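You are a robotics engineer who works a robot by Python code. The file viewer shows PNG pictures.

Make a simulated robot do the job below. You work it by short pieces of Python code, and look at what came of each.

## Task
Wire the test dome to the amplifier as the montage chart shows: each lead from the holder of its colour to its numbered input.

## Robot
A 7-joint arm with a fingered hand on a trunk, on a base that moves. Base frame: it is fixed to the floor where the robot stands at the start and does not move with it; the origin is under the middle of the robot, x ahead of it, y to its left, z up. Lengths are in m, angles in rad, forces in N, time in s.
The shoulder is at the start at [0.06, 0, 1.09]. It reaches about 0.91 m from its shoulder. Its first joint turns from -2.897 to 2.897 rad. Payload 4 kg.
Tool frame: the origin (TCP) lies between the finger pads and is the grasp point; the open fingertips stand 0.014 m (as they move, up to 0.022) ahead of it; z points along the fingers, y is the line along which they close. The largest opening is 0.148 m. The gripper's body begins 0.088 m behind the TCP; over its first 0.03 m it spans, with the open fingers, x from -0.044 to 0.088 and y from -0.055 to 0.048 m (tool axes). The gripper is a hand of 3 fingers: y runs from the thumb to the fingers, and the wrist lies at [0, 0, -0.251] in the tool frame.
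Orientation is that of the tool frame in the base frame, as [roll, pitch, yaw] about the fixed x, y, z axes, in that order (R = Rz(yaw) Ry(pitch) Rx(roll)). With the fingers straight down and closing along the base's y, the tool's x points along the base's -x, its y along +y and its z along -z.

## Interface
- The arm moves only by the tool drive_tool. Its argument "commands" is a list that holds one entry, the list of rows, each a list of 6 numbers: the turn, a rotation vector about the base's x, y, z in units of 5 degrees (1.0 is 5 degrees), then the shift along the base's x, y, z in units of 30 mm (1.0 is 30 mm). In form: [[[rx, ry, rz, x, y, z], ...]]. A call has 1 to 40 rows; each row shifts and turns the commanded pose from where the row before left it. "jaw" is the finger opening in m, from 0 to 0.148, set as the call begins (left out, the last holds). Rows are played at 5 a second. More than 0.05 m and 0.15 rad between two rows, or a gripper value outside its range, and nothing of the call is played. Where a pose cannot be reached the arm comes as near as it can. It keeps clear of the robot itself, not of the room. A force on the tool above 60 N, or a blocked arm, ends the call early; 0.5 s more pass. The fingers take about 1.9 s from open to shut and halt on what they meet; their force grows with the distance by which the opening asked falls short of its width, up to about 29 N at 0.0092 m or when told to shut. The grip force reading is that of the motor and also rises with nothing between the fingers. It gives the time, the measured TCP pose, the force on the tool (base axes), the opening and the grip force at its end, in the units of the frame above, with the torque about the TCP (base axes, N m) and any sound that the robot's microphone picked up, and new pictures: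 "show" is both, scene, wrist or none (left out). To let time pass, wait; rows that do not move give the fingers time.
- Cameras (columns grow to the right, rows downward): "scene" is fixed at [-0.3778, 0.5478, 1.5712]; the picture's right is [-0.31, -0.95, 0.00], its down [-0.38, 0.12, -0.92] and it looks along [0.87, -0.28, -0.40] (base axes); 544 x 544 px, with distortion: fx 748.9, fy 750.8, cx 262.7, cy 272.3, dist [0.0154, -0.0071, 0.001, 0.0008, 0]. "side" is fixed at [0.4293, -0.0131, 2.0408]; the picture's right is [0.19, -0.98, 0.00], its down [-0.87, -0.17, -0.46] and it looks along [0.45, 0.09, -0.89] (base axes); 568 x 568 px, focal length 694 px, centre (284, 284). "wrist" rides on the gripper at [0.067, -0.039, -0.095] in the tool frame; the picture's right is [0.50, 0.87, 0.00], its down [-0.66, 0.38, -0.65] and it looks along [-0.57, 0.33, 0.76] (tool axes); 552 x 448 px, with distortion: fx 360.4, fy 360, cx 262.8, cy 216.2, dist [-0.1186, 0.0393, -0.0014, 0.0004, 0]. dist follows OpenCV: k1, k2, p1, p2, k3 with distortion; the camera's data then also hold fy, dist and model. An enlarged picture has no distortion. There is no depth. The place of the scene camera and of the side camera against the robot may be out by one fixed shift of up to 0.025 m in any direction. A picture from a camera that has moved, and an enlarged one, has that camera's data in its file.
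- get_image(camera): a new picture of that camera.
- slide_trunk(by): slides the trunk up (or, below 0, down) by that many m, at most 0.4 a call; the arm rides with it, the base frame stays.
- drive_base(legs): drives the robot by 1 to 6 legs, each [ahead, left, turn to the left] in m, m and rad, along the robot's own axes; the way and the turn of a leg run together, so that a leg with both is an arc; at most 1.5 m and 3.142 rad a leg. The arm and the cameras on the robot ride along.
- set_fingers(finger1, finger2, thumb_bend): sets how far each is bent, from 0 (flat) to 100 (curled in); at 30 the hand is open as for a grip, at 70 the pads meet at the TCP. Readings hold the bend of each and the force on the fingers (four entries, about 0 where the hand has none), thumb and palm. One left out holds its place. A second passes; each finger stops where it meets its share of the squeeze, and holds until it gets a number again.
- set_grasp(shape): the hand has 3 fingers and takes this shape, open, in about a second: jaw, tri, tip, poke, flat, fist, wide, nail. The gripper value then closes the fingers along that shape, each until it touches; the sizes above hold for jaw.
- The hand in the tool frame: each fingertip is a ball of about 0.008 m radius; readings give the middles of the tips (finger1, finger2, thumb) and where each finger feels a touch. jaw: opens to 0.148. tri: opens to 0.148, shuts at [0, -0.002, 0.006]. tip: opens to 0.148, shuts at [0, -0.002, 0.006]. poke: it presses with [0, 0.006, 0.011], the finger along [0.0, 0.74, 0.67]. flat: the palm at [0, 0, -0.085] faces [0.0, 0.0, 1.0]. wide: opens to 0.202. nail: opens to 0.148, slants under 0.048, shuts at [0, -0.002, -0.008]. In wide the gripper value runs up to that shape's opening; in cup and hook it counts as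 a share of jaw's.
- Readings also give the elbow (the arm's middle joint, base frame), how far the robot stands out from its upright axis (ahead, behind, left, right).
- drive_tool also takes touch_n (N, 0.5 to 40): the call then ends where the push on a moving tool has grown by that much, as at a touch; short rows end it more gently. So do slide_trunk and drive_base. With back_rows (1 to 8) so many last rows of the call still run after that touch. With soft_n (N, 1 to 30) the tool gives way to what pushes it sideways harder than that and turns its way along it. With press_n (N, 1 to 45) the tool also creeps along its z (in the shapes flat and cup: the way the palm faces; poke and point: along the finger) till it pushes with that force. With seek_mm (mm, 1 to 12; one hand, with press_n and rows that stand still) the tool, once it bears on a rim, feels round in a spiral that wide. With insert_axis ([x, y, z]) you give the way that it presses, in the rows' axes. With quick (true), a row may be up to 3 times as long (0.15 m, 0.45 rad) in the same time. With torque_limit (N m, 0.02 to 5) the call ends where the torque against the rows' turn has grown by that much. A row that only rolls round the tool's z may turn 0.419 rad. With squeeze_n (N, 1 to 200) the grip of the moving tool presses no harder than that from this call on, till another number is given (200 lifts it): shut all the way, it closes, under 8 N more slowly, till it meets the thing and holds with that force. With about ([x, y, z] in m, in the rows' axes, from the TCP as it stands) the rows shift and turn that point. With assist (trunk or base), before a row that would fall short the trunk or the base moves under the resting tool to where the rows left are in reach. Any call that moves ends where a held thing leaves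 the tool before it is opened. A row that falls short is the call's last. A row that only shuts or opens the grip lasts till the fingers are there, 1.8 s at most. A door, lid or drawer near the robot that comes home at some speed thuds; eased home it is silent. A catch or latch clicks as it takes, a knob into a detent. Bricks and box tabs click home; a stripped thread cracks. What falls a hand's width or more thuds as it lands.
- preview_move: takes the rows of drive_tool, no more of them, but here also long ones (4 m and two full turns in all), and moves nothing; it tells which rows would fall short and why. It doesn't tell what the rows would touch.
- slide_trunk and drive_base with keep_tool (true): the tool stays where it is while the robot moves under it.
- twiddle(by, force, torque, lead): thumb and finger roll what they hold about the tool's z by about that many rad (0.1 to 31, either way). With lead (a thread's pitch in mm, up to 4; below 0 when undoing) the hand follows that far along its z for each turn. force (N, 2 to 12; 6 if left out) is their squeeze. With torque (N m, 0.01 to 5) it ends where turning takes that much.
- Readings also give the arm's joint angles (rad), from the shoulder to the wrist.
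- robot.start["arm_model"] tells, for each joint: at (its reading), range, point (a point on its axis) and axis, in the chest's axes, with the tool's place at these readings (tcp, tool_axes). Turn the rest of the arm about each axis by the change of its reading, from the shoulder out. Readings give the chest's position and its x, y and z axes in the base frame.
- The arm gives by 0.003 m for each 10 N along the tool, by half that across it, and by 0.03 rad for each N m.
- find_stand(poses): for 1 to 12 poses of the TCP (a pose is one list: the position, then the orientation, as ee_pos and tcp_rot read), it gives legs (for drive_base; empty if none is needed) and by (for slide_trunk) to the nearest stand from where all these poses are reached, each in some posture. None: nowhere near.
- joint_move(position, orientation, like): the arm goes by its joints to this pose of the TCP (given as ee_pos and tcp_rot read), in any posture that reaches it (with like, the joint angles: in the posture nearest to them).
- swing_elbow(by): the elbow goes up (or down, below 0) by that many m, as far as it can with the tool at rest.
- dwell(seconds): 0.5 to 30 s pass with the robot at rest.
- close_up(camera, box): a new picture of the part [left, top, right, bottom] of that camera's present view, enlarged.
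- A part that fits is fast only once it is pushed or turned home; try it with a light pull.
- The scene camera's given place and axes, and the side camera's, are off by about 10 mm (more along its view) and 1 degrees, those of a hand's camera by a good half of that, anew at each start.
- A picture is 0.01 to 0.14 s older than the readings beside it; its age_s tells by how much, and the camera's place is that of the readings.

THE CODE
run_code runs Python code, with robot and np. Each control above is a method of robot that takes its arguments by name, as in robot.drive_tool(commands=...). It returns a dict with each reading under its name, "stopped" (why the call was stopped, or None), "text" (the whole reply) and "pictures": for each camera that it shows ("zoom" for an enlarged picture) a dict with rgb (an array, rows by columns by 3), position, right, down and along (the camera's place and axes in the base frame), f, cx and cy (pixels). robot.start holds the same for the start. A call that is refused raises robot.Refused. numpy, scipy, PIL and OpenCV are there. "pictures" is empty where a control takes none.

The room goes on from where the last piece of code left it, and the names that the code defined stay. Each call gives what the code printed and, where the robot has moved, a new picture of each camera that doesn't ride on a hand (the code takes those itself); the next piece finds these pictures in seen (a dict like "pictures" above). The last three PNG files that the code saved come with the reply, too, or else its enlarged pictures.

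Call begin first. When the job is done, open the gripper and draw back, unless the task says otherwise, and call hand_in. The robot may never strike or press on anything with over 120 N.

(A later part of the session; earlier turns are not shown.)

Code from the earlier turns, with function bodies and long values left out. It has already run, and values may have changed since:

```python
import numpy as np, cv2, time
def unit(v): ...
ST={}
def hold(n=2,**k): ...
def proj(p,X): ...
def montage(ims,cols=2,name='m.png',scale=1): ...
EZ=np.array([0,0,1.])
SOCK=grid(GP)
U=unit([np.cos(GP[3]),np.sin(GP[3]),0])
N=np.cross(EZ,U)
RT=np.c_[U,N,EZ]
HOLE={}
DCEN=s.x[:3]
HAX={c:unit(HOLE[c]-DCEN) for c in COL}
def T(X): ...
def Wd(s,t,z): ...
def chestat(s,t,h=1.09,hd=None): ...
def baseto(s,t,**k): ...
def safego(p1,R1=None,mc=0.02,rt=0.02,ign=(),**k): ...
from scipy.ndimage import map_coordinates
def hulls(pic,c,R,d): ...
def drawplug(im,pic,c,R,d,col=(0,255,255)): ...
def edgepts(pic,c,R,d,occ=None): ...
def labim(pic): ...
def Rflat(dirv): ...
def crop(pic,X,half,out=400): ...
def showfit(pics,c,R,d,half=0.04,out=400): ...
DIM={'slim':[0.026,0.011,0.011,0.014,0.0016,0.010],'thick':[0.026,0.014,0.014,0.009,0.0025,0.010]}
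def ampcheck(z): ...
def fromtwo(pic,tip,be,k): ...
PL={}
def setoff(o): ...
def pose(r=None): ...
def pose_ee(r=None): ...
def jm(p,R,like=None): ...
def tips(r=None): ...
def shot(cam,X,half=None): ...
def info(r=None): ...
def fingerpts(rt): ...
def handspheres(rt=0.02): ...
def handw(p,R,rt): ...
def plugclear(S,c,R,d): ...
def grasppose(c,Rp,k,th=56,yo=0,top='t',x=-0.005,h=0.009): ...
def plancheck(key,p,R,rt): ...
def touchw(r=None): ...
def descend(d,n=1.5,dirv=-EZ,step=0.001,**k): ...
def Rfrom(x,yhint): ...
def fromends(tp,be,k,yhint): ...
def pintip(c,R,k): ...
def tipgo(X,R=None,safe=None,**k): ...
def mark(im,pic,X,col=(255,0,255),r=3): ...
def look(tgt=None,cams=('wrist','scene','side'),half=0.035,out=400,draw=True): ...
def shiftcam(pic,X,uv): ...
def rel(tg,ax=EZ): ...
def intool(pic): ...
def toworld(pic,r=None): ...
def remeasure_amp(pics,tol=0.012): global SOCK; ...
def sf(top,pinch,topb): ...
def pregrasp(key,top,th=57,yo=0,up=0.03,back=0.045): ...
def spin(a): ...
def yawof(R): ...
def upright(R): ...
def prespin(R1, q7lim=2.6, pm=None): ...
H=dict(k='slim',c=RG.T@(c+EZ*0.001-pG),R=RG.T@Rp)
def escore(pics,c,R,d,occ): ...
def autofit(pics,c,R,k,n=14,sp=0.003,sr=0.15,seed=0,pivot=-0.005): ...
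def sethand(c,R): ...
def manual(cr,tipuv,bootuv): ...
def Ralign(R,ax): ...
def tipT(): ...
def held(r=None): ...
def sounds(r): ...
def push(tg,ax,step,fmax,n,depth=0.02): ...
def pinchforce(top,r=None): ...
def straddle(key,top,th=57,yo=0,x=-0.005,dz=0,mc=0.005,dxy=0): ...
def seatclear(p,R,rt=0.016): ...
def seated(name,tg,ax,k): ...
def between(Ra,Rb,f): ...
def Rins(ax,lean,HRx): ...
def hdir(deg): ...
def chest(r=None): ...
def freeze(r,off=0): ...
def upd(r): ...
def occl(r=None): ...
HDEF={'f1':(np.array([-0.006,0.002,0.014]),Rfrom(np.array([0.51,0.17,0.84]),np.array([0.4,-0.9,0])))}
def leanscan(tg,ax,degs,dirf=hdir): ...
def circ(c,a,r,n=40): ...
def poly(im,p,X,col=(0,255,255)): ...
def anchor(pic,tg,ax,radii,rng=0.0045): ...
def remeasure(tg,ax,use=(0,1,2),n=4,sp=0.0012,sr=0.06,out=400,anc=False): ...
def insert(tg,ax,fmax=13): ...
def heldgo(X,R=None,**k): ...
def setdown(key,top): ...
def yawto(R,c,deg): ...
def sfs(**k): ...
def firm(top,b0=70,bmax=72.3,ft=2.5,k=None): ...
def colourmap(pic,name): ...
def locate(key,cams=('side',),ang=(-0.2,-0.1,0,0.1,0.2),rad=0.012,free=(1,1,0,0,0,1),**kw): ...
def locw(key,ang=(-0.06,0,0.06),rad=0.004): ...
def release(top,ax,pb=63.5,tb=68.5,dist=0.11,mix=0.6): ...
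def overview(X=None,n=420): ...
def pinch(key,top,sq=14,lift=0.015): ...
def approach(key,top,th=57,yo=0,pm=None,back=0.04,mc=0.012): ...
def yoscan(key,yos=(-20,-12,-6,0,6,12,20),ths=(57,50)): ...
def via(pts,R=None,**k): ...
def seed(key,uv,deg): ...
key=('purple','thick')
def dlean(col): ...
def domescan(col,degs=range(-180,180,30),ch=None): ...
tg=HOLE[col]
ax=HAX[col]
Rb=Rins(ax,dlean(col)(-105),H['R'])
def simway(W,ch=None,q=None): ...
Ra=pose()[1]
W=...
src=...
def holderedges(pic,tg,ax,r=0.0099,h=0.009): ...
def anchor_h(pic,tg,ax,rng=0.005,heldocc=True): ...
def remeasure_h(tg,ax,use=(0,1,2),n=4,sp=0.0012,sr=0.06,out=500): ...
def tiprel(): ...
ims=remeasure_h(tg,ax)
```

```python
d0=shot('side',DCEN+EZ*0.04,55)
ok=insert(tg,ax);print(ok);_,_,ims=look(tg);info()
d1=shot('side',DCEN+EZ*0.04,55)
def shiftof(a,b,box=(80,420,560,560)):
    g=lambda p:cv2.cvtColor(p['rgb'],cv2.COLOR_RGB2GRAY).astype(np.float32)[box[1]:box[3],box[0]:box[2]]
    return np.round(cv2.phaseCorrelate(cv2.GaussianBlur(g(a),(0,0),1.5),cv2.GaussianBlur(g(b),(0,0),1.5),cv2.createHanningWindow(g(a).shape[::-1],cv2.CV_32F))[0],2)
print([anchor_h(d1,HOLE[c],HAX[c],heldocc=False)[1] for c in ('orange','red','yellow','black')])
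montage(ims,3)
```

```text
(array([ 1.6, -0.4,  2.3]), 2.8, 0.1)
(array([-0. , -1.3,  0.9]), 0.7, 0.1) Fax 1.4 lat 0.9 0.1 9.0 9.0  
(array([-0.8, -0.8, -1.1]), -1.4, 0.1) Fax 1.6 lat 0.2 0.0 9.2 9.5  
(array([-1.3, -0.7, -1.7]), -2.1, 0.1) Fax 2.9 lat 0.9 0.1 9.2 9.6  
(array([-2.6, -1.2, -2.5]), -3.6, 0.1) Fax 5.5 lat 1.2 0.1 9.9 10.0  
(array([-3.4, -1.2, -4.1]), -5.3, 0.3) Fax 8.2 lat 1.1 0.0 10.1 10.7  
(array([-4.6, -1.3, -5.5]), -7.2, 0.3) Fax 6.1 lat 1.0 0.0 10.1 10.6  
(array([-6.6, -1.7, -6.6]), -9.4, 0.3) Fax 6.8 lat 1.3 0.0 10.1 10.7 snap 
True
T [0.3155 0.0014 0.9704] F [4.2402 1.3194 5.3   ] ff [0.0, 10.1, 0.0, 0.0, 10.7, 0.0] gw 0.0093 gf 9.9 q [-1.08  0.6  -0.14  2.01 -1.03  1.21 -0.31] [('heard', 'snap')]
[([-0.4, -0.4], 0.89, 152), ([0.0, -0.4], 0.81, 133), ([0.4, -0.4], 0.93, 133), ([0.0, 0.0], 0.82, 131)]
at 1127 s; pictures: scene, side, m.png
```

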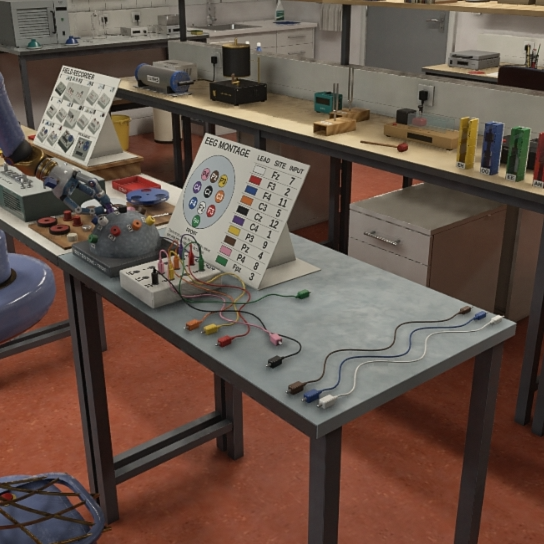

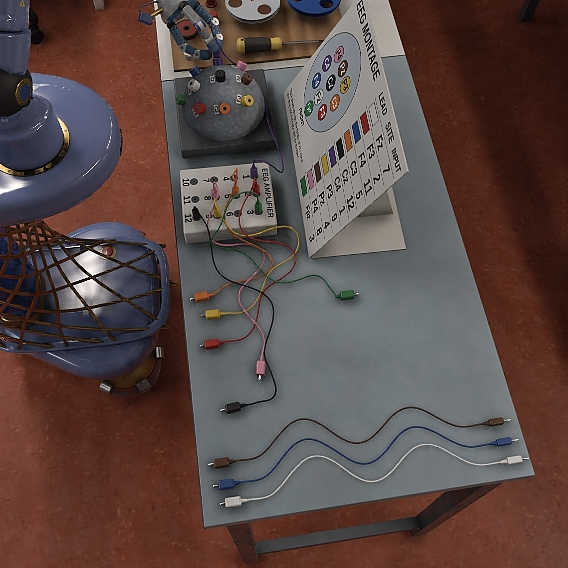

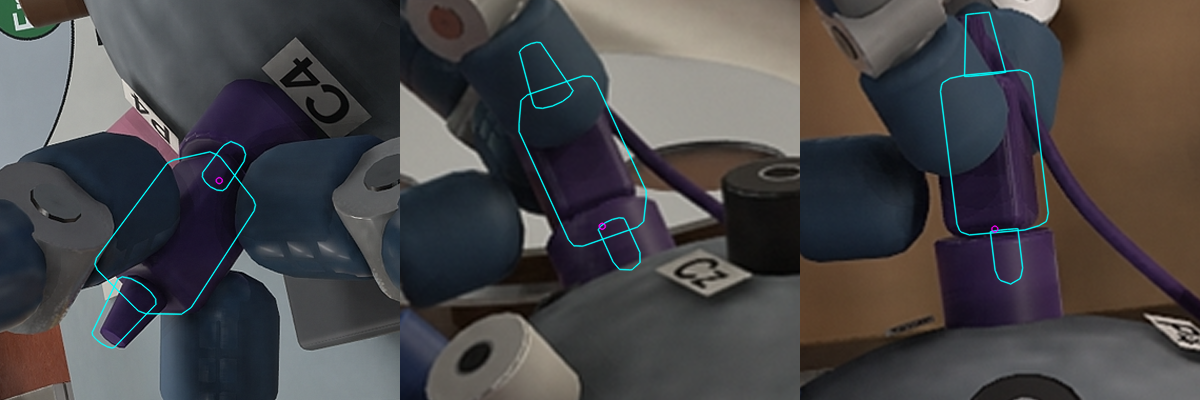

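```python
push(tg,ax,0.001,9.5,1);ims=look(tg,draw=False)[2]
ok=release('f1',ax,pb=64,mix=0.6);print(ok)
if ok:
    seated('purple',tg,ax,'thick');del PL[key]
    safego(pose()[0]+EZ*0.08);safego(Wd(0.25,0.12,1.2),upright(pose()[1]));hold(1)
    ims+=overview(DCEN+EZ*0.06-U*0.03,n=400)+[cv2.resize(shot('side',tg,24)['rgb'],(400,400))]
montage(ims,3)
```

```text
(array([-6.9, -1.6, -7.1]), -9.9, 0.3) Fax 8.8 lat 0.3 0.0 10.3 10.8  
opened [ 0.8532 -0.2864 -0.5   ] [0.0, 0.1, 0.1, 0.1, 0.0, 0.1]
up None [-0.0935  0.6643  0.1   ] 
up None [-0.5065 -0.2519 -0.3   ] 
True
at 1140 s; pictures: scene, side, m.png
```

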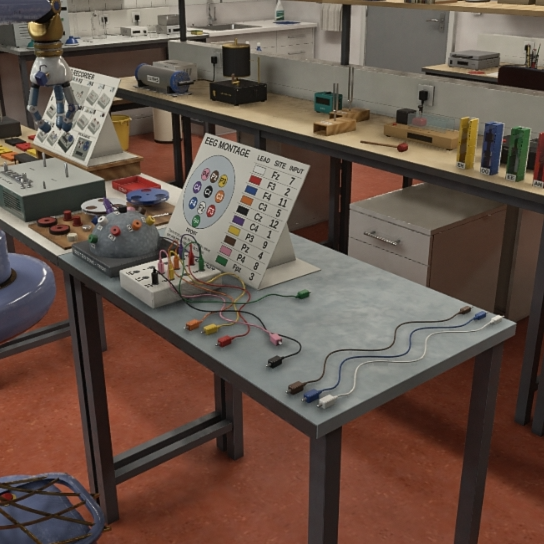

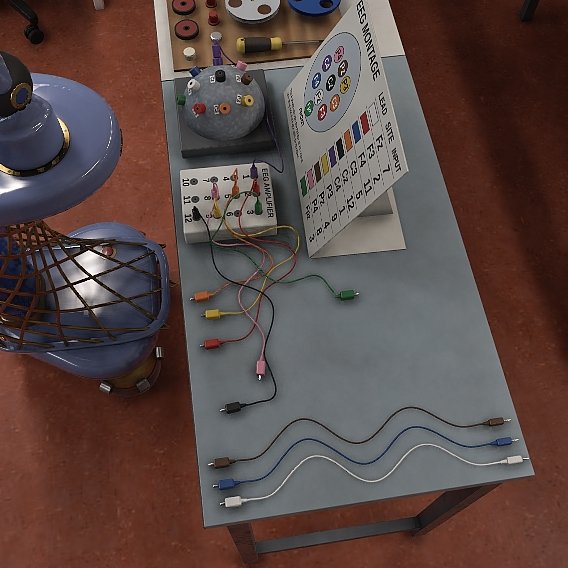

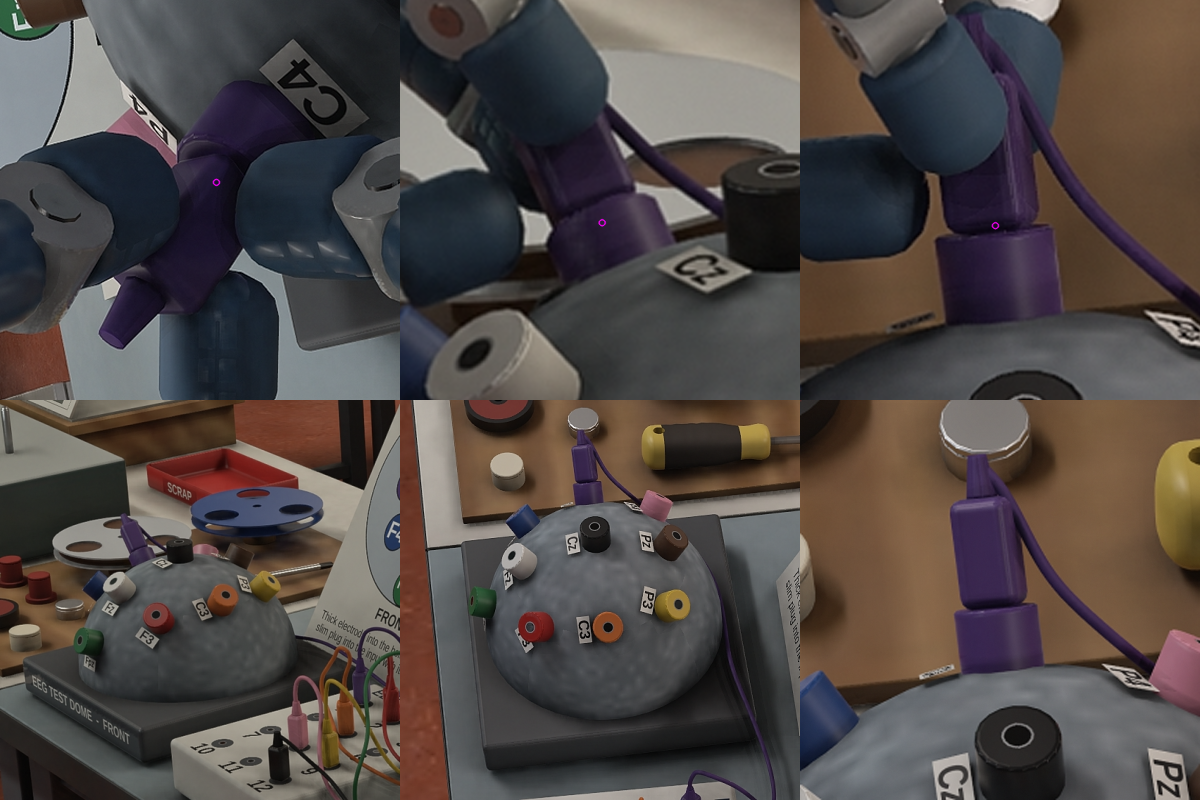

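```python
r=baseto(-0.36,0.44);hold(1);print(T(chest()[0]))
key=('brown','slim');ims=locate(key)+locate(('blue','slim'))+locate(('white','slim'))
yoscan(key,yos=(-30,-24,-18,-12,-6,0),ths=(57,50,42))
montage(ims,3)
```

```text
[-0.3605  0.4388  1.0944]
('brown', 'slim') at [-0.4955 -0.422   0.8571] moved [0. 0. 0.] dir -89 edge 0.59 col 0.74
('blue', 'slim') at [-0.5306 -0.4267  0.8571] moved [0. 0. 0.] dir -87 edge 0.68 col 0.85
('white', 'slim') at [-0.5632 -0.4359  0.8571] moved [0. 0. 0.] dir -87 edge 0.69 col 0.77
57 [(-30, {'blue': 0.009}), (-24, {'blue': 0.0077}), (-18, {'blue': 0.0062}), (-12, {'blue': 0.0035}), (-6, {'blue': 0.0008}), (0, {'blue': -0.0023})]
50 [(-30, {'blue': 0.0091}), (-24, {'blue': 0.0078}), (-18, {'blue': 0.0063}), (-12, {'blue': 0.0037}), (-6, {'blue': 0.0012}), (0, {'blue': -0.0016})]
42 [(-30, {'blue': 0.0092}), (-24, {'blue': 0.008}), (-18, {'blue': 0.0064}), (-12, {'blue': 0.004}), (-6, {'blue': 0.0019}), (0, {'blue': -0.0003})]
at 1144 s; pictures: scene, side, m.png
```

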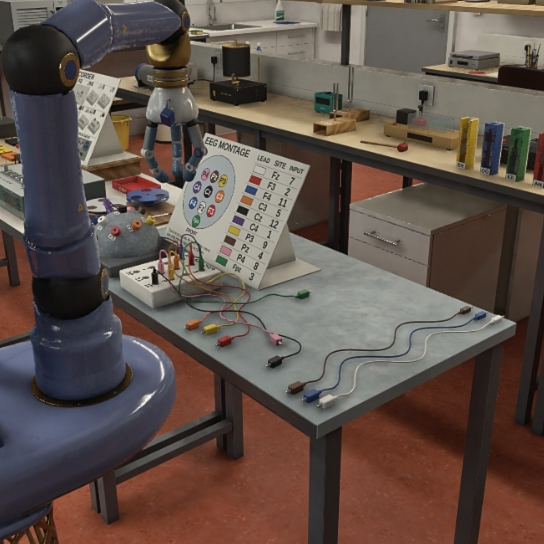

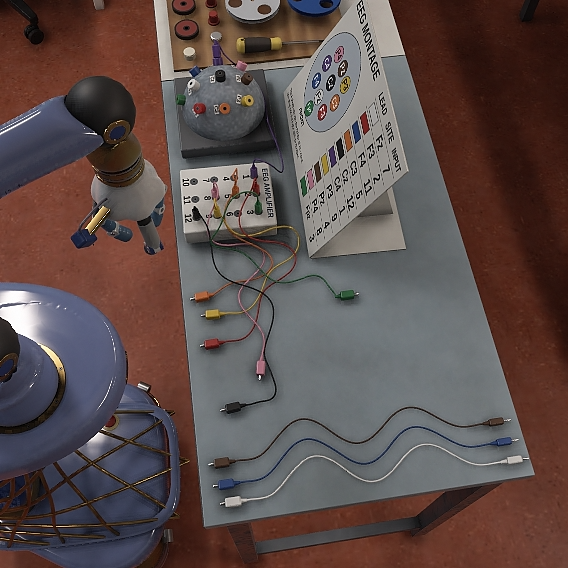

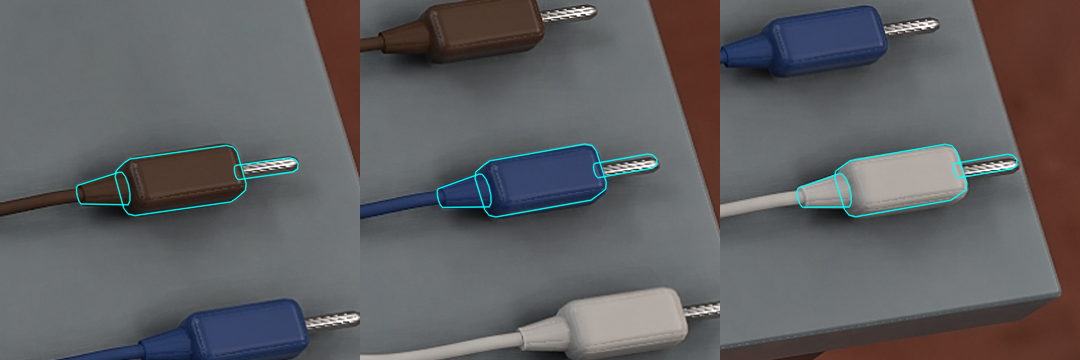

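```python
def pick(key,yo=0,pm=None,x=-0.005,th=57,**k):
    ims=approach(key,'f1',th,yo,pm=pm,**k)
    ok=straddle(key,'f1',th,yo,x=x);print('straddled',ok)
    if ok:
        ok=pinch(key,'f1');print('held',ok)
        H['c'],H['R']=HDEF['f1'] if key[1]=='slim' else HDEF['thick']
    ims+=look()[2] if ok else [cv2.resize(shot(cm,PL[key][0])['rgb'],(400,400)) for cm in('wrist','scene','side')]
    info();montage(ims,4);return ok
HDEF['thick']=(np.array([-0.005,-0.003,0.012]),H['R'].copy())
ok=pick(key,-13,pm=Wd(-0.43,-0.2,1.06),x=-0.005)
```

```text
check ({('blue', 'slim'): np.float64(0.0039)}, {'table': 0.0007})
T [-0.4973 -0.3761  0.8985] F [0.3868 0.4925 0.2   ] ff [0.1, 0.0, 0.0, 0.0, 0.1, 0.0] gw 0.0237 gf 0.0 q [-0.32  1.21 -0.86  1.36  2.36  0.44 -0.61] []
('brown', 'slim') at [-0.4964 -0.4213  0.8551] moved [-0.9  0.8  0. ] dir -88 edge 0.67 col 0.37
straddle tips z [0.8582 0.8579] touch [None, None, array([-0.4824, -0.4233,  0.8492])] [0.0, 0.1, 0.1, 0.0, 0.8, 0.0]
straddled True
narrow ([5.6, 5.6], 0.0)
shut ([9.1, 8.8], 2.2) [[0.0022, 0.002, 0.0003], [-0.0104, 0.0076, 0.0044], [0.0007, -0.013, 0.0049]]
frozen ([9.4, 9.3], 0.0) [None, array([-0.5027, -0.4143,  0.8603]), array([-0.491 , -0.4176,  0.8588])]
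lifted ([9.3, 9.3], 0.0) [[0.0094, 0.0048, 0.005], [-0.0097, 0.0069, 0.004], [0.0007, -0.013, 0.0049]] 
held True
T [-0.496  -0.4147  0.881 ] F [-0.0283  0.0728  0.13  ] ff [0.0, 9.3, 0.0, 0.0, 9.3, 0.0] gw 0.0056 gf 9.2 q [-0.21  1.29 -0.76  1.11  2.19  0.35 -0.49] []
at 1172 s; pictures: scene, side, m.png
```

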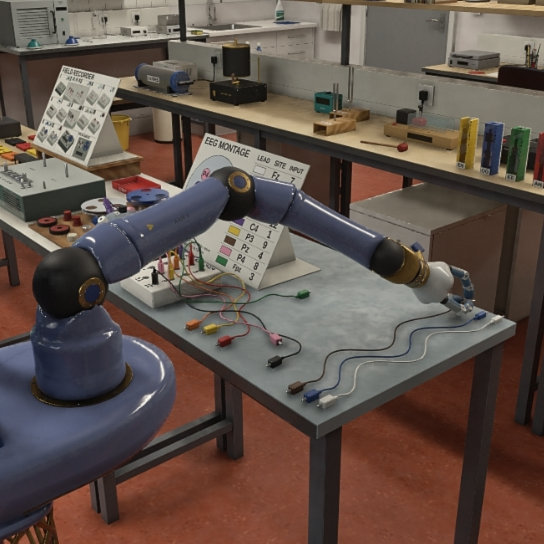

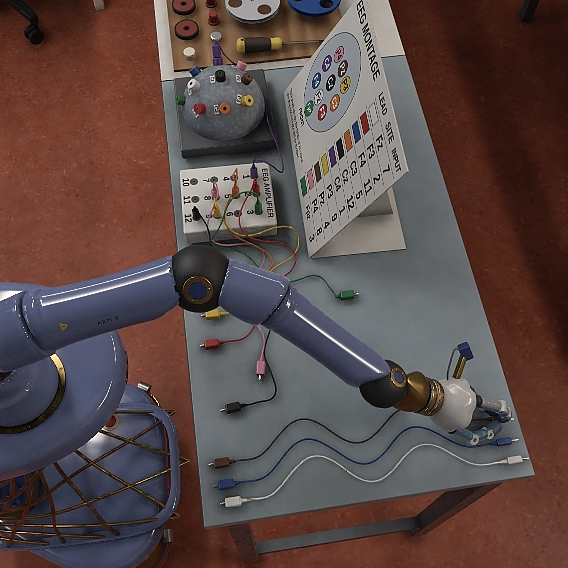

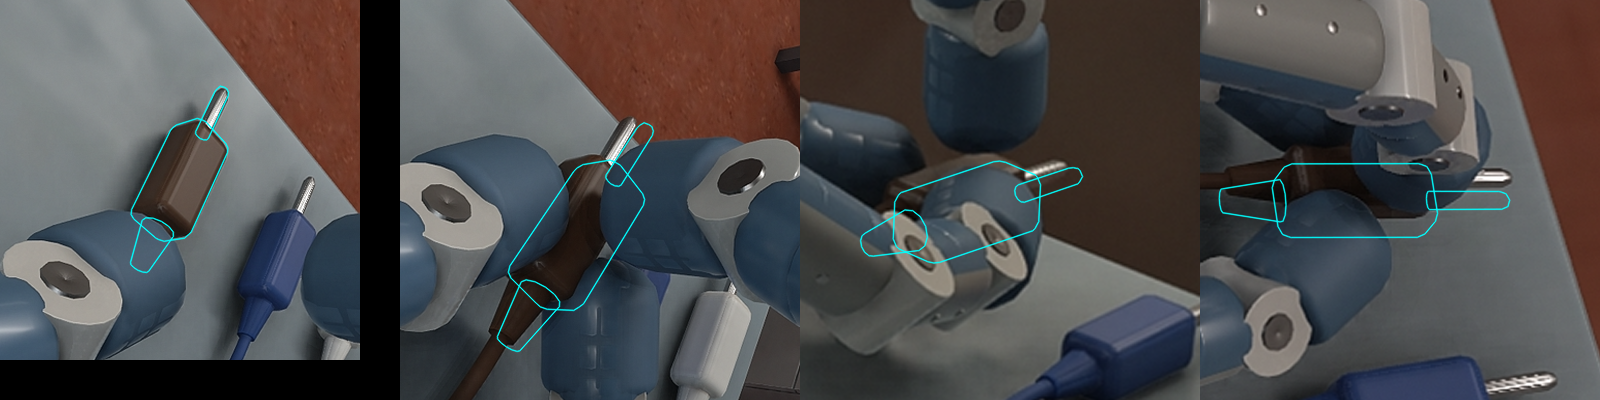

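```python
def liftlead(s0,s1):
    via([(s0+0.002,-0.40,0.94)],mc=0.003,step=0.02)
    via([(s0+0.005,-0.36,1.04),(s1+0.015,-0.27,1.17),(s1+0.015,-0.13,1.29),(s1+0.012,-0.04,1.35)],step=0.02)
    via([(s1+0.012,-0.01,1.385),(s1+0.018,-0.02,1.425)],step=0.008);hold(3);info()
liftlead(-0.496,-0.508)
via([(-0.32,-0.22,1.425)],step=0.01);hold(6);info()
```

```text
ik err 0.009857948016762886
ik err 0.005120863999336642
T [-0.491  -0.0201  1.4237] F [ 0.0538  0.0031 -0.22  ] ff [0.1, 9.0, 0.1, 0.0, 9.2, 0.0] gw 0.0059 gf 9.9 q [-1.34  0.58 -2.52  1.59  1.12  1.35  0.22] []
T [-0.3183 -0.2204  1.4269] F [ 0.0248 -0.2404 -0.09  ] ff [0.0, 9.1, 0.0, 0.0, 9.1, 0.0] gw 0.0059 gf 8.5 q [-0.92  0.77 -1.96  0.98  1.19  1.27  0.83] []
at 1196 s; pictures: scene, side
```

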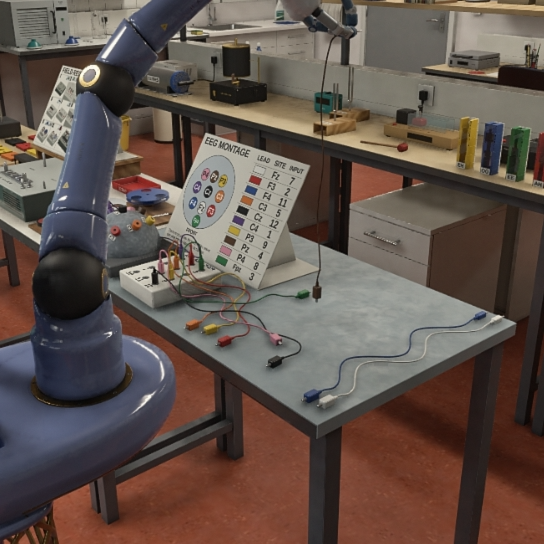

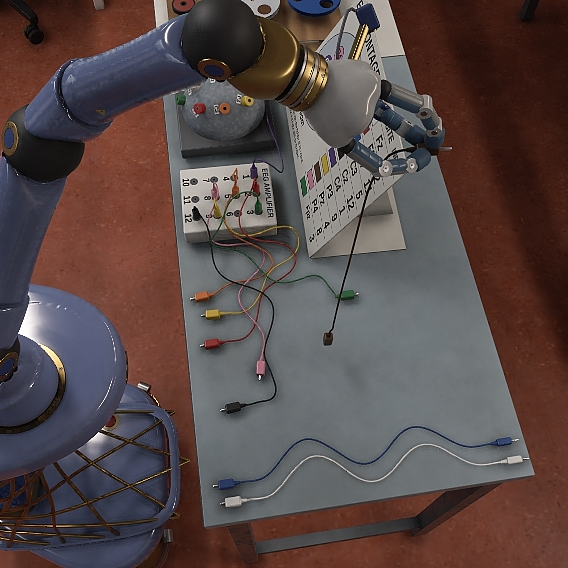

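```python
print(T(np.array(ST['r']['elbow'])) if 'elbow' in ST['r'] else [k for k in ST['r']])
r=upd(robot.swing_elbow(by=0.3));print(r['stopped']);hold(4);info()
via([(-0.32,-0.215,1.385)],step=0.004);via([(-0.30,-0.17,1.36),(-0.27,-0.12,1.32)],step=0.008);info()
```

```text
[-0.2003  0.2177  1.3441]
None
T [-0.3186 -0.2204  1.4273] F [-0.0789  0.0792 -0.22  ] ff [0.0, 8.8, 0.1, 0.0, 8.8, 0.0] gw 0.0059 gf 9.6 q [-0.68  0.27 -0.7   0.98 -0.07  0.98  1.33] []
T [-0.2698 -0.1202  1.3188] F [0.8863 0.4409 0.1   ] ff [0.1, 9.0, 0.0, 0.1, 8.8, 0.0] gw 0.0059 gf 9.3 q [-1.01 -0.14 -0.51  1.74 -0.87  0.83  2.07] []
at 1209 s; pictures: scene, side
```

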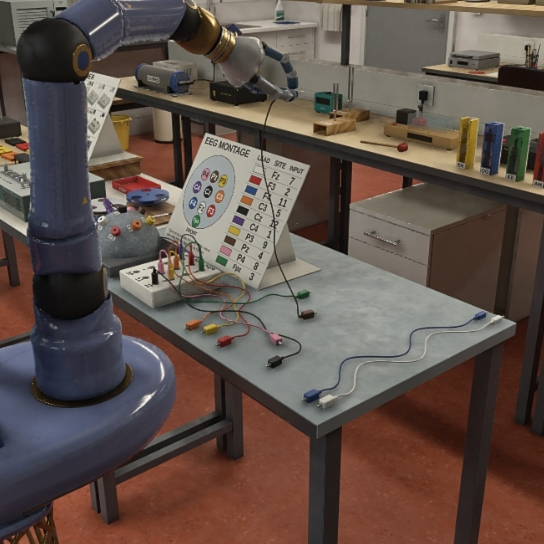

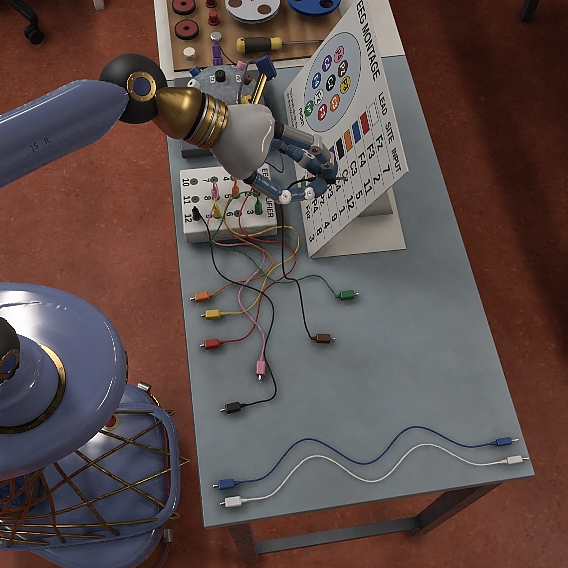

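```python
tg=SOCK[3];Ra=pose()[1];Rb=Rins(EZ,hdir(42),H['R'])
W=[(Wd(-0.23,-0.09,1.22),between(Ra,Rb,0.4)),(Wd(-0.17,-0.05,1.15),between(Ra,Rb,0.75))]
simway(W)
for p,R in W:
    r=safego(p,R,step=0.015);assert not r['stopped']
info();r=baseto(-0.03,0.44,keep_tool=True);hold(1);info();print(T(chest()[0]))
safego(Wd(-0.1,-0.03,1.11),Rb,step=0.015)
tipgo(tg+EZ*0.12-U*0.02-N*0.01,Rb,safe=0.015,step=0.015);hold(2);info()
ims=remeasure(tg,EZ,n=10,sp=0.003,sr=0.12);print(tiprel());leanscan(tg,EZ,[10,20,30,40,50,60])
montage(ims+overview(n=400),3)
```

```text
[-0.23 -0.09  1.22] e 0.000 [-1.15 -0.07 -0.66  1.79 -0.55  0.87  0.94] {}
[-0.17 -0.05  1.15] e 0.000 [-1.19  0.17 -0.59  1.71 -0.42  1.08  0.19] {}
T [-0.1703 -0.0486  1.1486] F [ 0.0312 -0.2214 -0.5   ] ff [0.0, 8.9, 0.0, 0.0, 8.9, 0.0] gw 0.0059 gf 8.8 q [-1.13  0.16 -0.52  1.71 -0.44  1.09  0.21] []
T [-0.1659 -0.0497  1.1474] F [-0.2023  0.0573  0.06  ] ff [0.1, 8.7, 0.1, 0.1, 8.9, 0.0] gw 0.0059 gf 9.3 q [-0.97 -0.2  -1.08  1.97 -0.49  0.81 -0.46] []
[-0.0262  0.4392  1.0919]
T [ 0.025  -0.0206  1.05  ] F [ 0.2093  0.2779 -0.37  ] ff [0.0, 8.8, 0.0, 0.0, 8.8, 0.1] gw 0.0059 gf 8.8 q [-1.12  0.1  -0.67  2.14 -0.69  0.86 -0.26] []
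hand c [-0.0032 -0.0012  0.01  ] x [0.5606 0.3756 0.738 ] alpha 42.4
fit (0.59, 0.91) rel (array([-16.9,  -9.7, 121.3]), 121.3, 10.2)
[[  5.6   1.   13.7]
 [ -5.3 -10.6   3. ]
 [ -6.   11.9   1.9]]
10 seat 0.0031 ik 0.000 [-1.05  0.7  -0.59  1.92 -0.4   0.93  0.06] {'amp': -0.003, 'dome': 0.007, 'domebase': 0.024}
20 seat 0.0062 ik 0.000 [-1.1   0.65 -0.59  2.04 -0.53  0.8   0.06] {'amp': -0.003, 'dome': 0.014, 'domebase': 0.026}
30 seat 0.0097 ik 0.000 [-1.15  0.59 -0.61  2.15 -0.69  0.67  0.08] {'amp': -0.003, 'dome': 0.023, 'domebase': 0.03}
40 seat 0.0133 ik 0.000 [-1.2   0.55 -0.66  2.27 -0.89  0.55  0.14] {'amp': -0.003}
50 seat 0.0135 ik 0.000 [-1.26  0.51 -0.73  2.37 -1.16  0.42  0.26] {'amp': -0.003}
60 seat 0.0102 ik 0.000 [-1.3   0.49 -0.8   2.47 -1.62  0.32  0.56] {'amp': -0.003}
at 1227 s; pictures: scene, side, m.png
```

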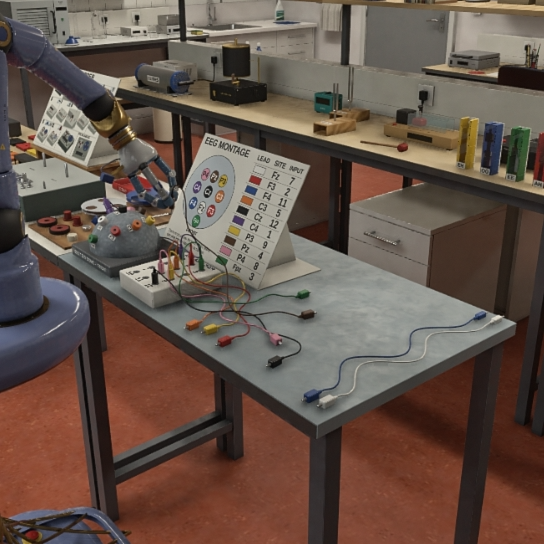

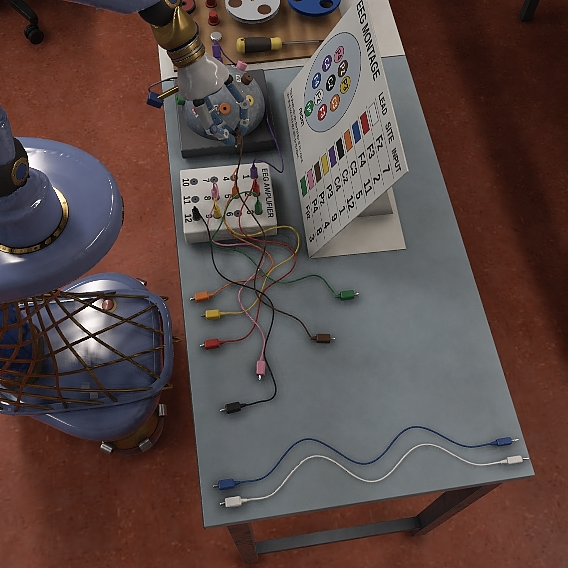

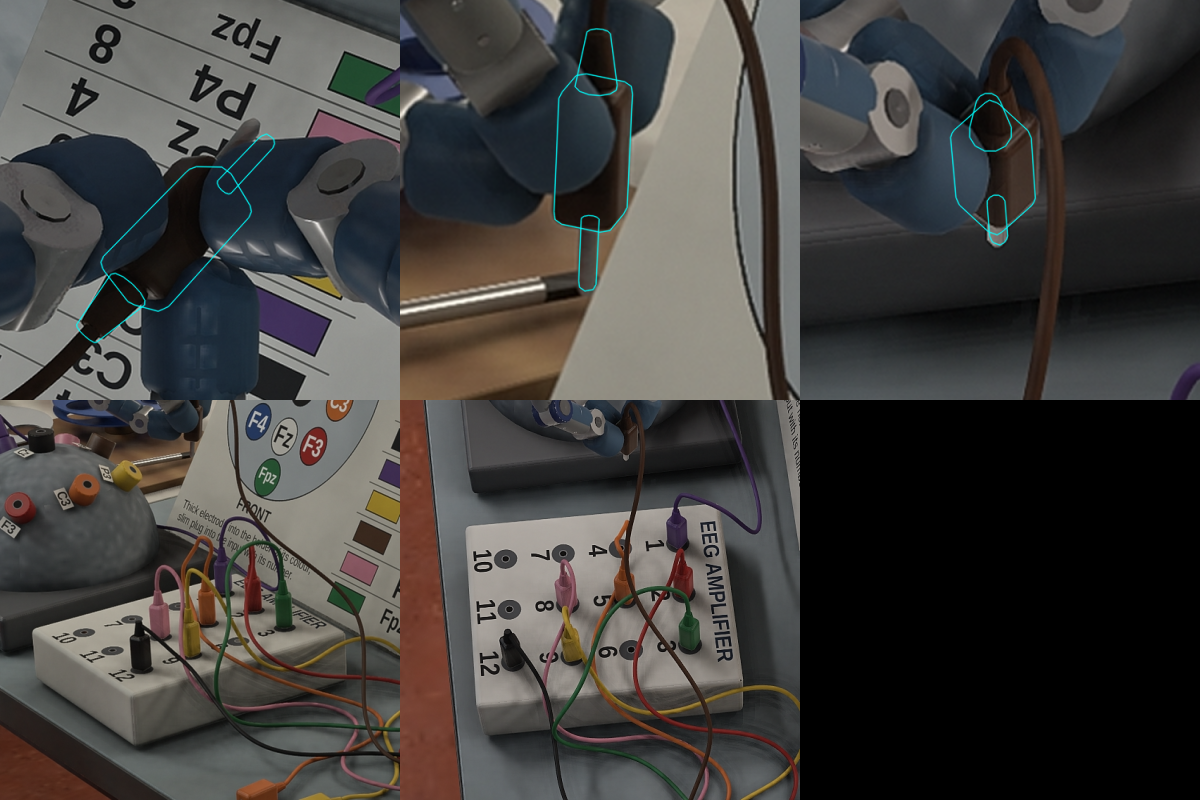

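```python
H['c'],H['R']=np.array([-0.0035,-0.0022,0.0115]),Rfrom(np.array([0.55,0.28,0.787]),HDEF['f1'][1][:,1])
Rb=Rins(EZ,hdir(43),H['R'])
tipgo(tg+EZ*0.07+U*0.004,Rb,safe=0.012,step=0.012)
tipgo(tg+EZ*0.04+U*0.003,Rb,safe=0.012,step=0.008)
tipgo(tg+EZ*0.012,Rb,fix=1,step=0.004,touch_n=4);hold(2)
ims=remeasure(tg,EZ,n=10,sp=0.002,sr=0.08,anc=True,out=500);montage(ims,3);info();print(tiprel())
```

```text
anchor [([-0.3, -1.4], 1.0, 60), ([0.8, 0.1], 0.73, 60), ([0.0, 0.4], 0.78, 60)]
hand c [-0.0038 -0.0016  0.0105] x [0.5888 0.2931 0.7533] alpha 41.1
fit (0.64, 0.88) rel (array([ 2.6,  1.5, 12.4]), 12.4, 3.1)
T [ 0.0491 -0.0094  0.941 ] F [-0.3101 -0.1069 -0.51  ] ff [0.0, 8.7, 0.0, 0.1, 8.8, 0.0] gw 0.0059 gf 9.3 q [-1.2   0.42 -0.7   2.28 -0.81  0.55  0.04] []
[[  5.5  -0.6  14.7]
 [ -6.2 -10.4   3.1]
 [ -4.9  12.    3.5]]
at 1232 s; pictures: scene, side, m.png
```

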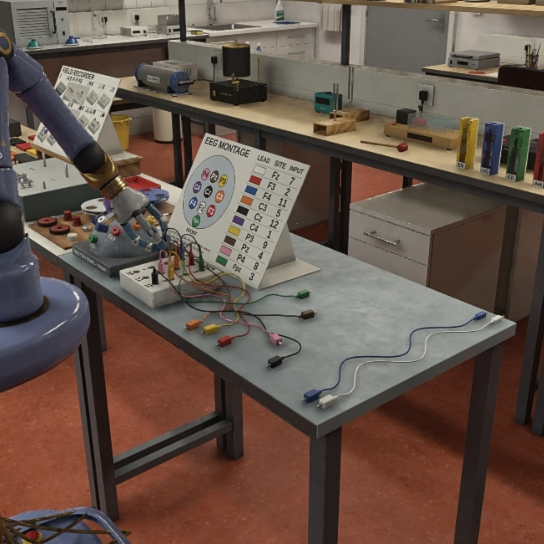

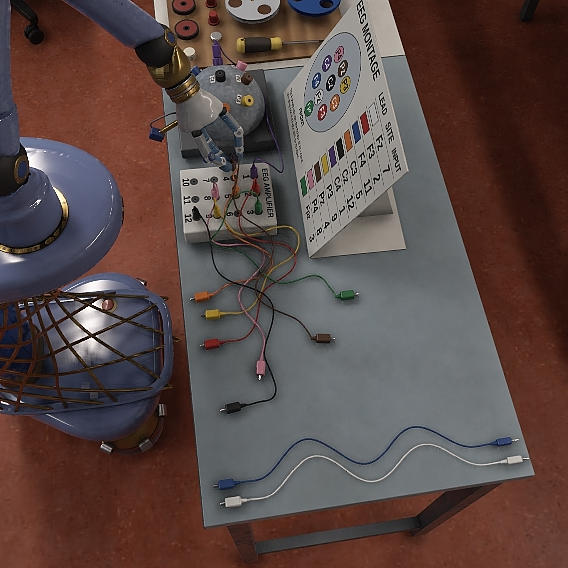

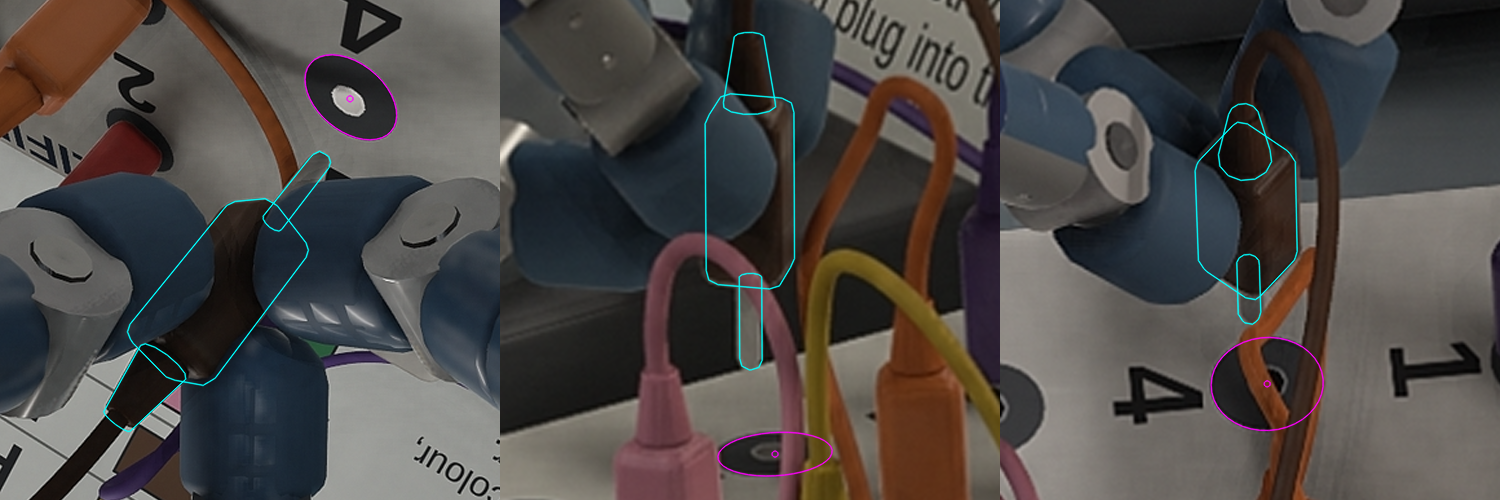

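```python
tipgo(tg+EZ*0.005,Ralign(pose()[1],EZ),fix=1,step=0.003,touch_n=4);hold(2)
ims=remeasure(tg,EZ,n=4,anc=True)
def finish(col,tg,ax,pb=64.5,mix=0.4,park=None):
    ok=insert(tg,ax);print('snap',ok);ims=look(tg,draw=False)[2];info()
    if ok:
        ok=release('f1',ax,pb=pb,mix=mix);print('released',ok)
        if ok:
            seated(col,tg,ax,H['k']);PL.pop((col,H['k']),None)
            safego(pose()[0]+EZ*0.07);safego(park if park is not None else Wd(-0.05,0.12,1.18),upright(pose()[1]));hold(1)
            ims+=overview(None if H['k']=='slim' else DCEN+EZ*0.06-U*0.03,n=400)
    return ok,ims
if np.linalg.norm(rel(tg,EZ)[0][:2])<2.5:
    ok,i2=finish('brown',tg,EZ);ims+=i2
montage(ims,3)
```

```text
anchor [([-0.6, -1.8], 0.91, 60), ([0.8, 0.1], 0.71, 60), ([-0.1, 0.3], 0.71, 50)]
hand c [-0.0037 -0.0013  0.0102] x [0.5929 0.2918 0.7505] alpha 41.4
fit (0.6, 0.92) rel (array([-0.3,  0.5,  3.8]), 3.8, 0.4)
(array([-0.2,  0.4,  1.5]), 1.5, 0.2)
(array([ 0.1, -0.7, -0.2]), -0.2, 0.2) Fax -0.3 lat 0.7 0.1 8.8 8.7  
(array([ 1. , -0.4, -1.8]), -1.8, 0.2) Fax -0.7 lat 0.5 0.0 8.8 8.9  
(array([ 0.6, -0.3, -4. ]), -4.0, 0.2) Fax 2.3 lat 0.5 0.0 8.7 9.2  
(array([ 1.4, -0.2, -5.6]), -5.6, 0.2) Fax 3.3 lat 0.8 0.1 9.0 9.4  
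(array([ 0.6,  0.4, -8.7]), -8.7, 0.2) Fax 3.4 lat 0.8 0.0 9.1 9.3  
(array([ 0.8, -0.1, -9.8]), -9.8, 0.3) Fax 5.4 lat 0.5 0.0 9.4 9.5  
(array([  0.6,  -0.1, -11. ]), -11.0, 0.3) Fax 7.2 lat 0.5 0.0 9.9 9.7  
(array([  0.3,  -0.6, -13.2]), -13.2, 0.2) Fax 5.6 lat 1.0 0.3 9.6 9.9  
(array([  2. ,  -0.9, -15.1]), -15.1, 0.2) Fax 8.4 lat 0.9 2.8 9.6 9.5 snap 
snap True
T [ 0.0491 -0.0104  0.9129] F [-0.1247  0.8857  8.4   ] ff [2.8, 9.6, 0.0, 0.0, 9.5, 0.1] gw 0.0047 gf 11.1 q [-1.27  0.55 -0.74  2.3  -0.9   0.46  0.23] [('heard', 'snap')]
opened [-1.8383 -2.0201  7.7   ] [7.4, 0.0, 0.1, 0.1, 0.0, 0.0]
up None [-0.1571  0.4747  0.2   ] 
up None [-0.2201  0.6013  0.2   ] 
released True
at 1256 s; pictures: scene, side, m.png
```

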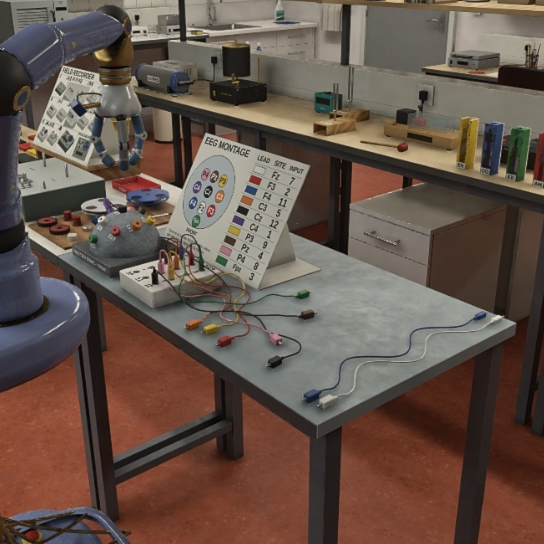

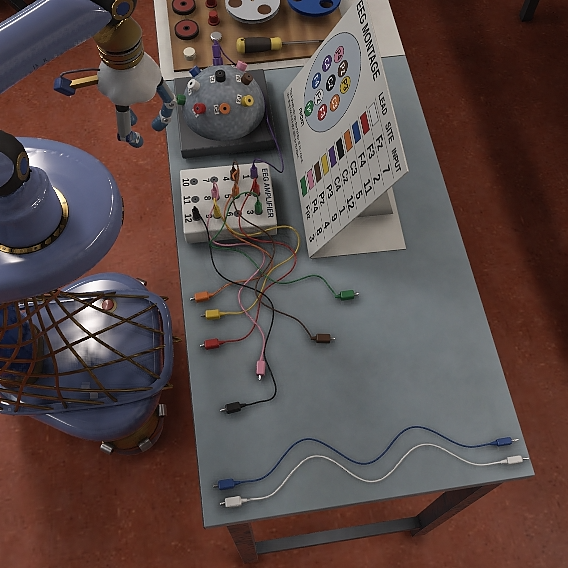

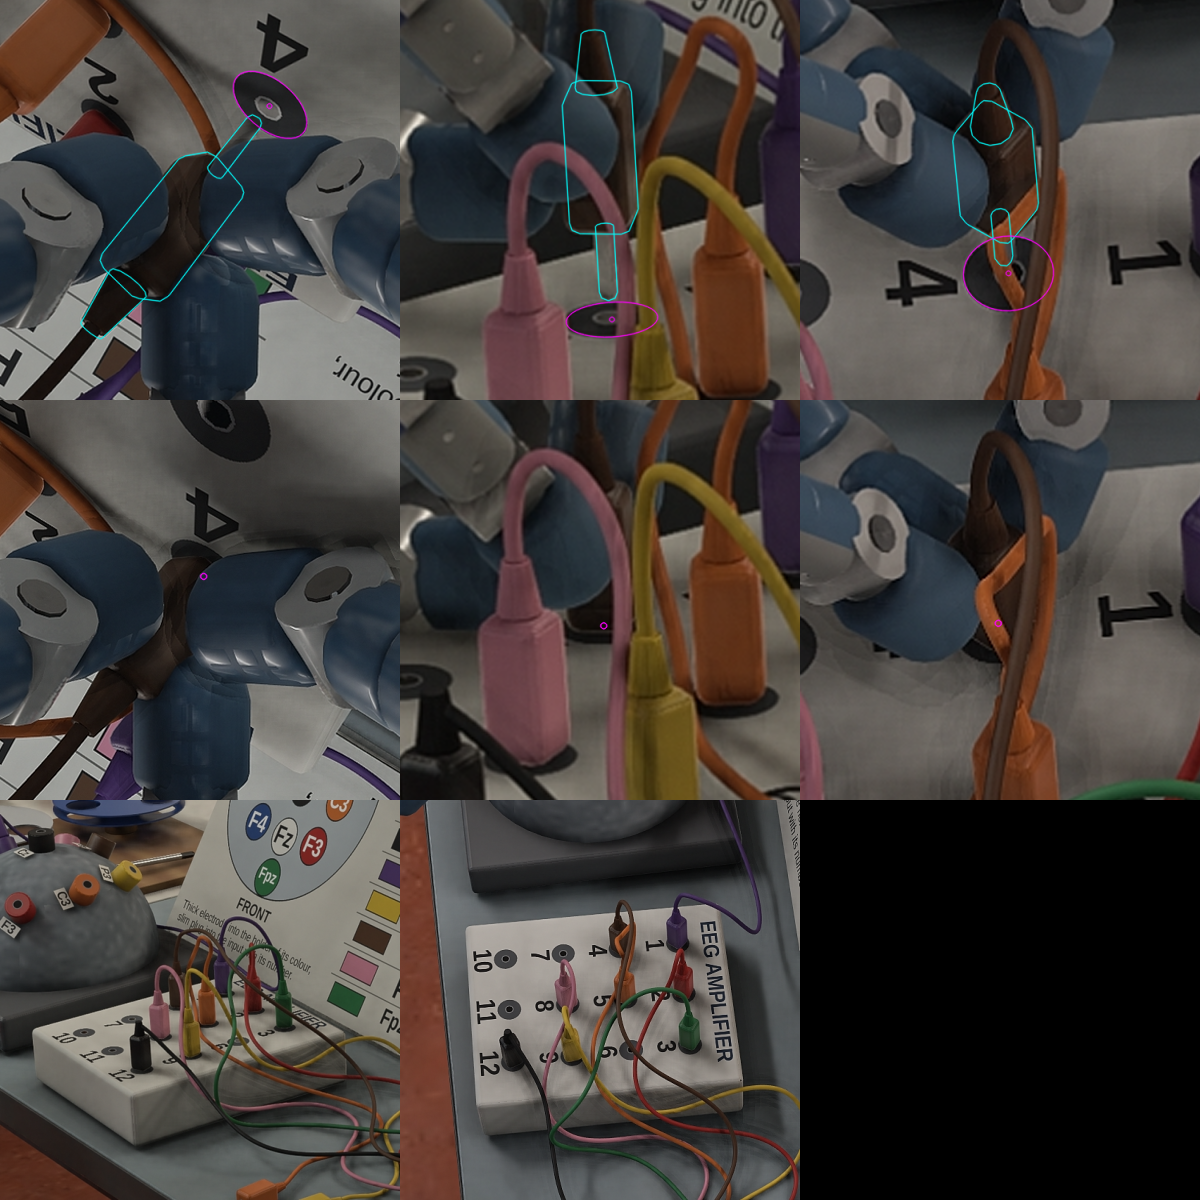

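```python
key=('brown','thick');seed(key,(323,338),-97);locate(key,ang=(-0.3,-0.15,0,0.15,0.3))
H['c'],H['R']=HDEF['thick'];domescan('brown',ch=chestat(0.15,0.44,1.092))
r=upd(robot.swing_elbow(by=0.2));info()
ok=pick(key,0,pm=Wd(-0.25,-0.04,1.10),x=-0.004)
```

```text
('brown', 'thick') at [-0.3059 -0.1466  0.8586] moved [-0.9 -0.1  0. ] dir -99 edge 0.51 col 0.68
-180 handdir [ 0.03 -0.93  0.36] holders 0.032 seat 0.072 {'chart': -0.04, 'chartprop': -0.001} 0 
-150 handdir [ 0.31 -0.86  0.4 ] holders 0.029 seat 0.069 {'chart': -0.037, 'chartprop': 0.011} 0 
-120 handdir [ 0.51 -0.69  0.52] holders 0.017 seat 0.068 {'chart': 0.026} 0 
-90 handdir [ 0.58 -0.45  0.68] holders 0.011 seat 0.053 {} 4 [-0.6  1.1 -0.6  0.9 -0.   1.9 -0.5]
-60 handdir [ 0.5  -0.22  0.84] holders 0.019 seat 0.038 {} 3 [-0.7  0.8 -0.5  1.3 -0.1  1.5 -0.9]
-30 handdir [ 0.28 -0.06  0.96] holders 0.024 seat 0.049 {} 2 [-0.6  0.5 -0.3  1.6 -0.1  1.2 -1.3]
0 handdir [ 0.   -0.01  1.  ] holders 0.015 seat 0.064 {} 2 [-0.4  0.4 -0.2  1.7  0.1  1.  -2. ]
30 handdir [-0.28 -0.08  0.96] holders 0.021 seat 0.070 {} 2 [ 0.6  0.6  0.8  1.7 -0.1  1.1 -2.3]
60 handdir [-0.48 -0.25  0.84] holders 0.021 seat 0.072 {} 5 [-0.5  0.8 -0.9  1.5  1.   1.7  2.7]
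90 handdir [-0.55 -0.49  0.68] holders 0.011 seat 0.076 {'chart': 0.021, 'chartprop': 0.034} 5 [0.2 0.9 0.1 1.2 0.4 1.7 2.7]
120 handdir [-0.47 -0.72  0.52] holders 0.016 seat 0.082 {'chart': -0.027, 'chartprop': -0.001} 0 
150 handdir [-0.26 -0.88  0.4 ] holders 0.027 seat 0.077 {'chart': -0.045, 'chartprop': -0.011} 0 
T [-0.0503  0.1196  1.1802] F [ 0.7273 -0.0331  0.5   ] ff [0.0, 0.0, 0.0, 0.0, 0.0, 0.1] gw 0.0311 gf 0.1 q [-0.57 -0.35 -0.48  1.96 -0.16  1.5  -1.09] []
check ({}, {'table': 0.0014})
T [-0.298  -0.1016  0.899 ] F [-0.139   0.0572  0.1   ] ff [0.0, 0.1, 0.0, 0.0, 0.0, 0.1] gw 0.0263 gf 0.1 q [ 0.02  0.88 -0.81  2.19  2.39  1.13 -1.37] []
('brown', 'thick') at [-0.3061 -0.1474  0.8566] moved [-0.2 -0.8  0. ] dir -97 edge 0.63 col 0.4
straddle tips z [0.8578 0.8577] touch [None, None, array([-0.2894, -0.1491,  0.8483])] [0.0, 0.1, 0.0, 0.0, 1.6, 0.0]
straddled True
narrow ([4.1, 4.0], 0.0)
shut ([8.8, 8.8], 2.9) [[0.0049, 0.003, 0.001], [-0.0117, 0.0086, 0.0058], [0.0009, -0.0147, 0.0051]]
frozen ([8.7, 8.7], 0.0) [None, array([-0.3129, -0.143 ,  0.8597]), array([-0.2979, -0.1441,  0.86  ])]
lifted ([8.7, 8.7], 0.0) [[0.0125, 0.0079, 0.0022], [-0.0117, 0.0086, 0.0058], [0.0009, -0.0147, 0.0051]] 
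held True
T [-0.3049 -0.1438  0.8812] F [-0.192   0.4336 -0.21  ] ff [0.0, 8.7, 0.0, 0.0, 8.7, 0.0] gw 0.0091 gf 8.8 q [ 0.04  0.96 -0.76  2.04  2.41  1.07 -1.32] []
at 1284 s; pictures: scene, side, m.png
```

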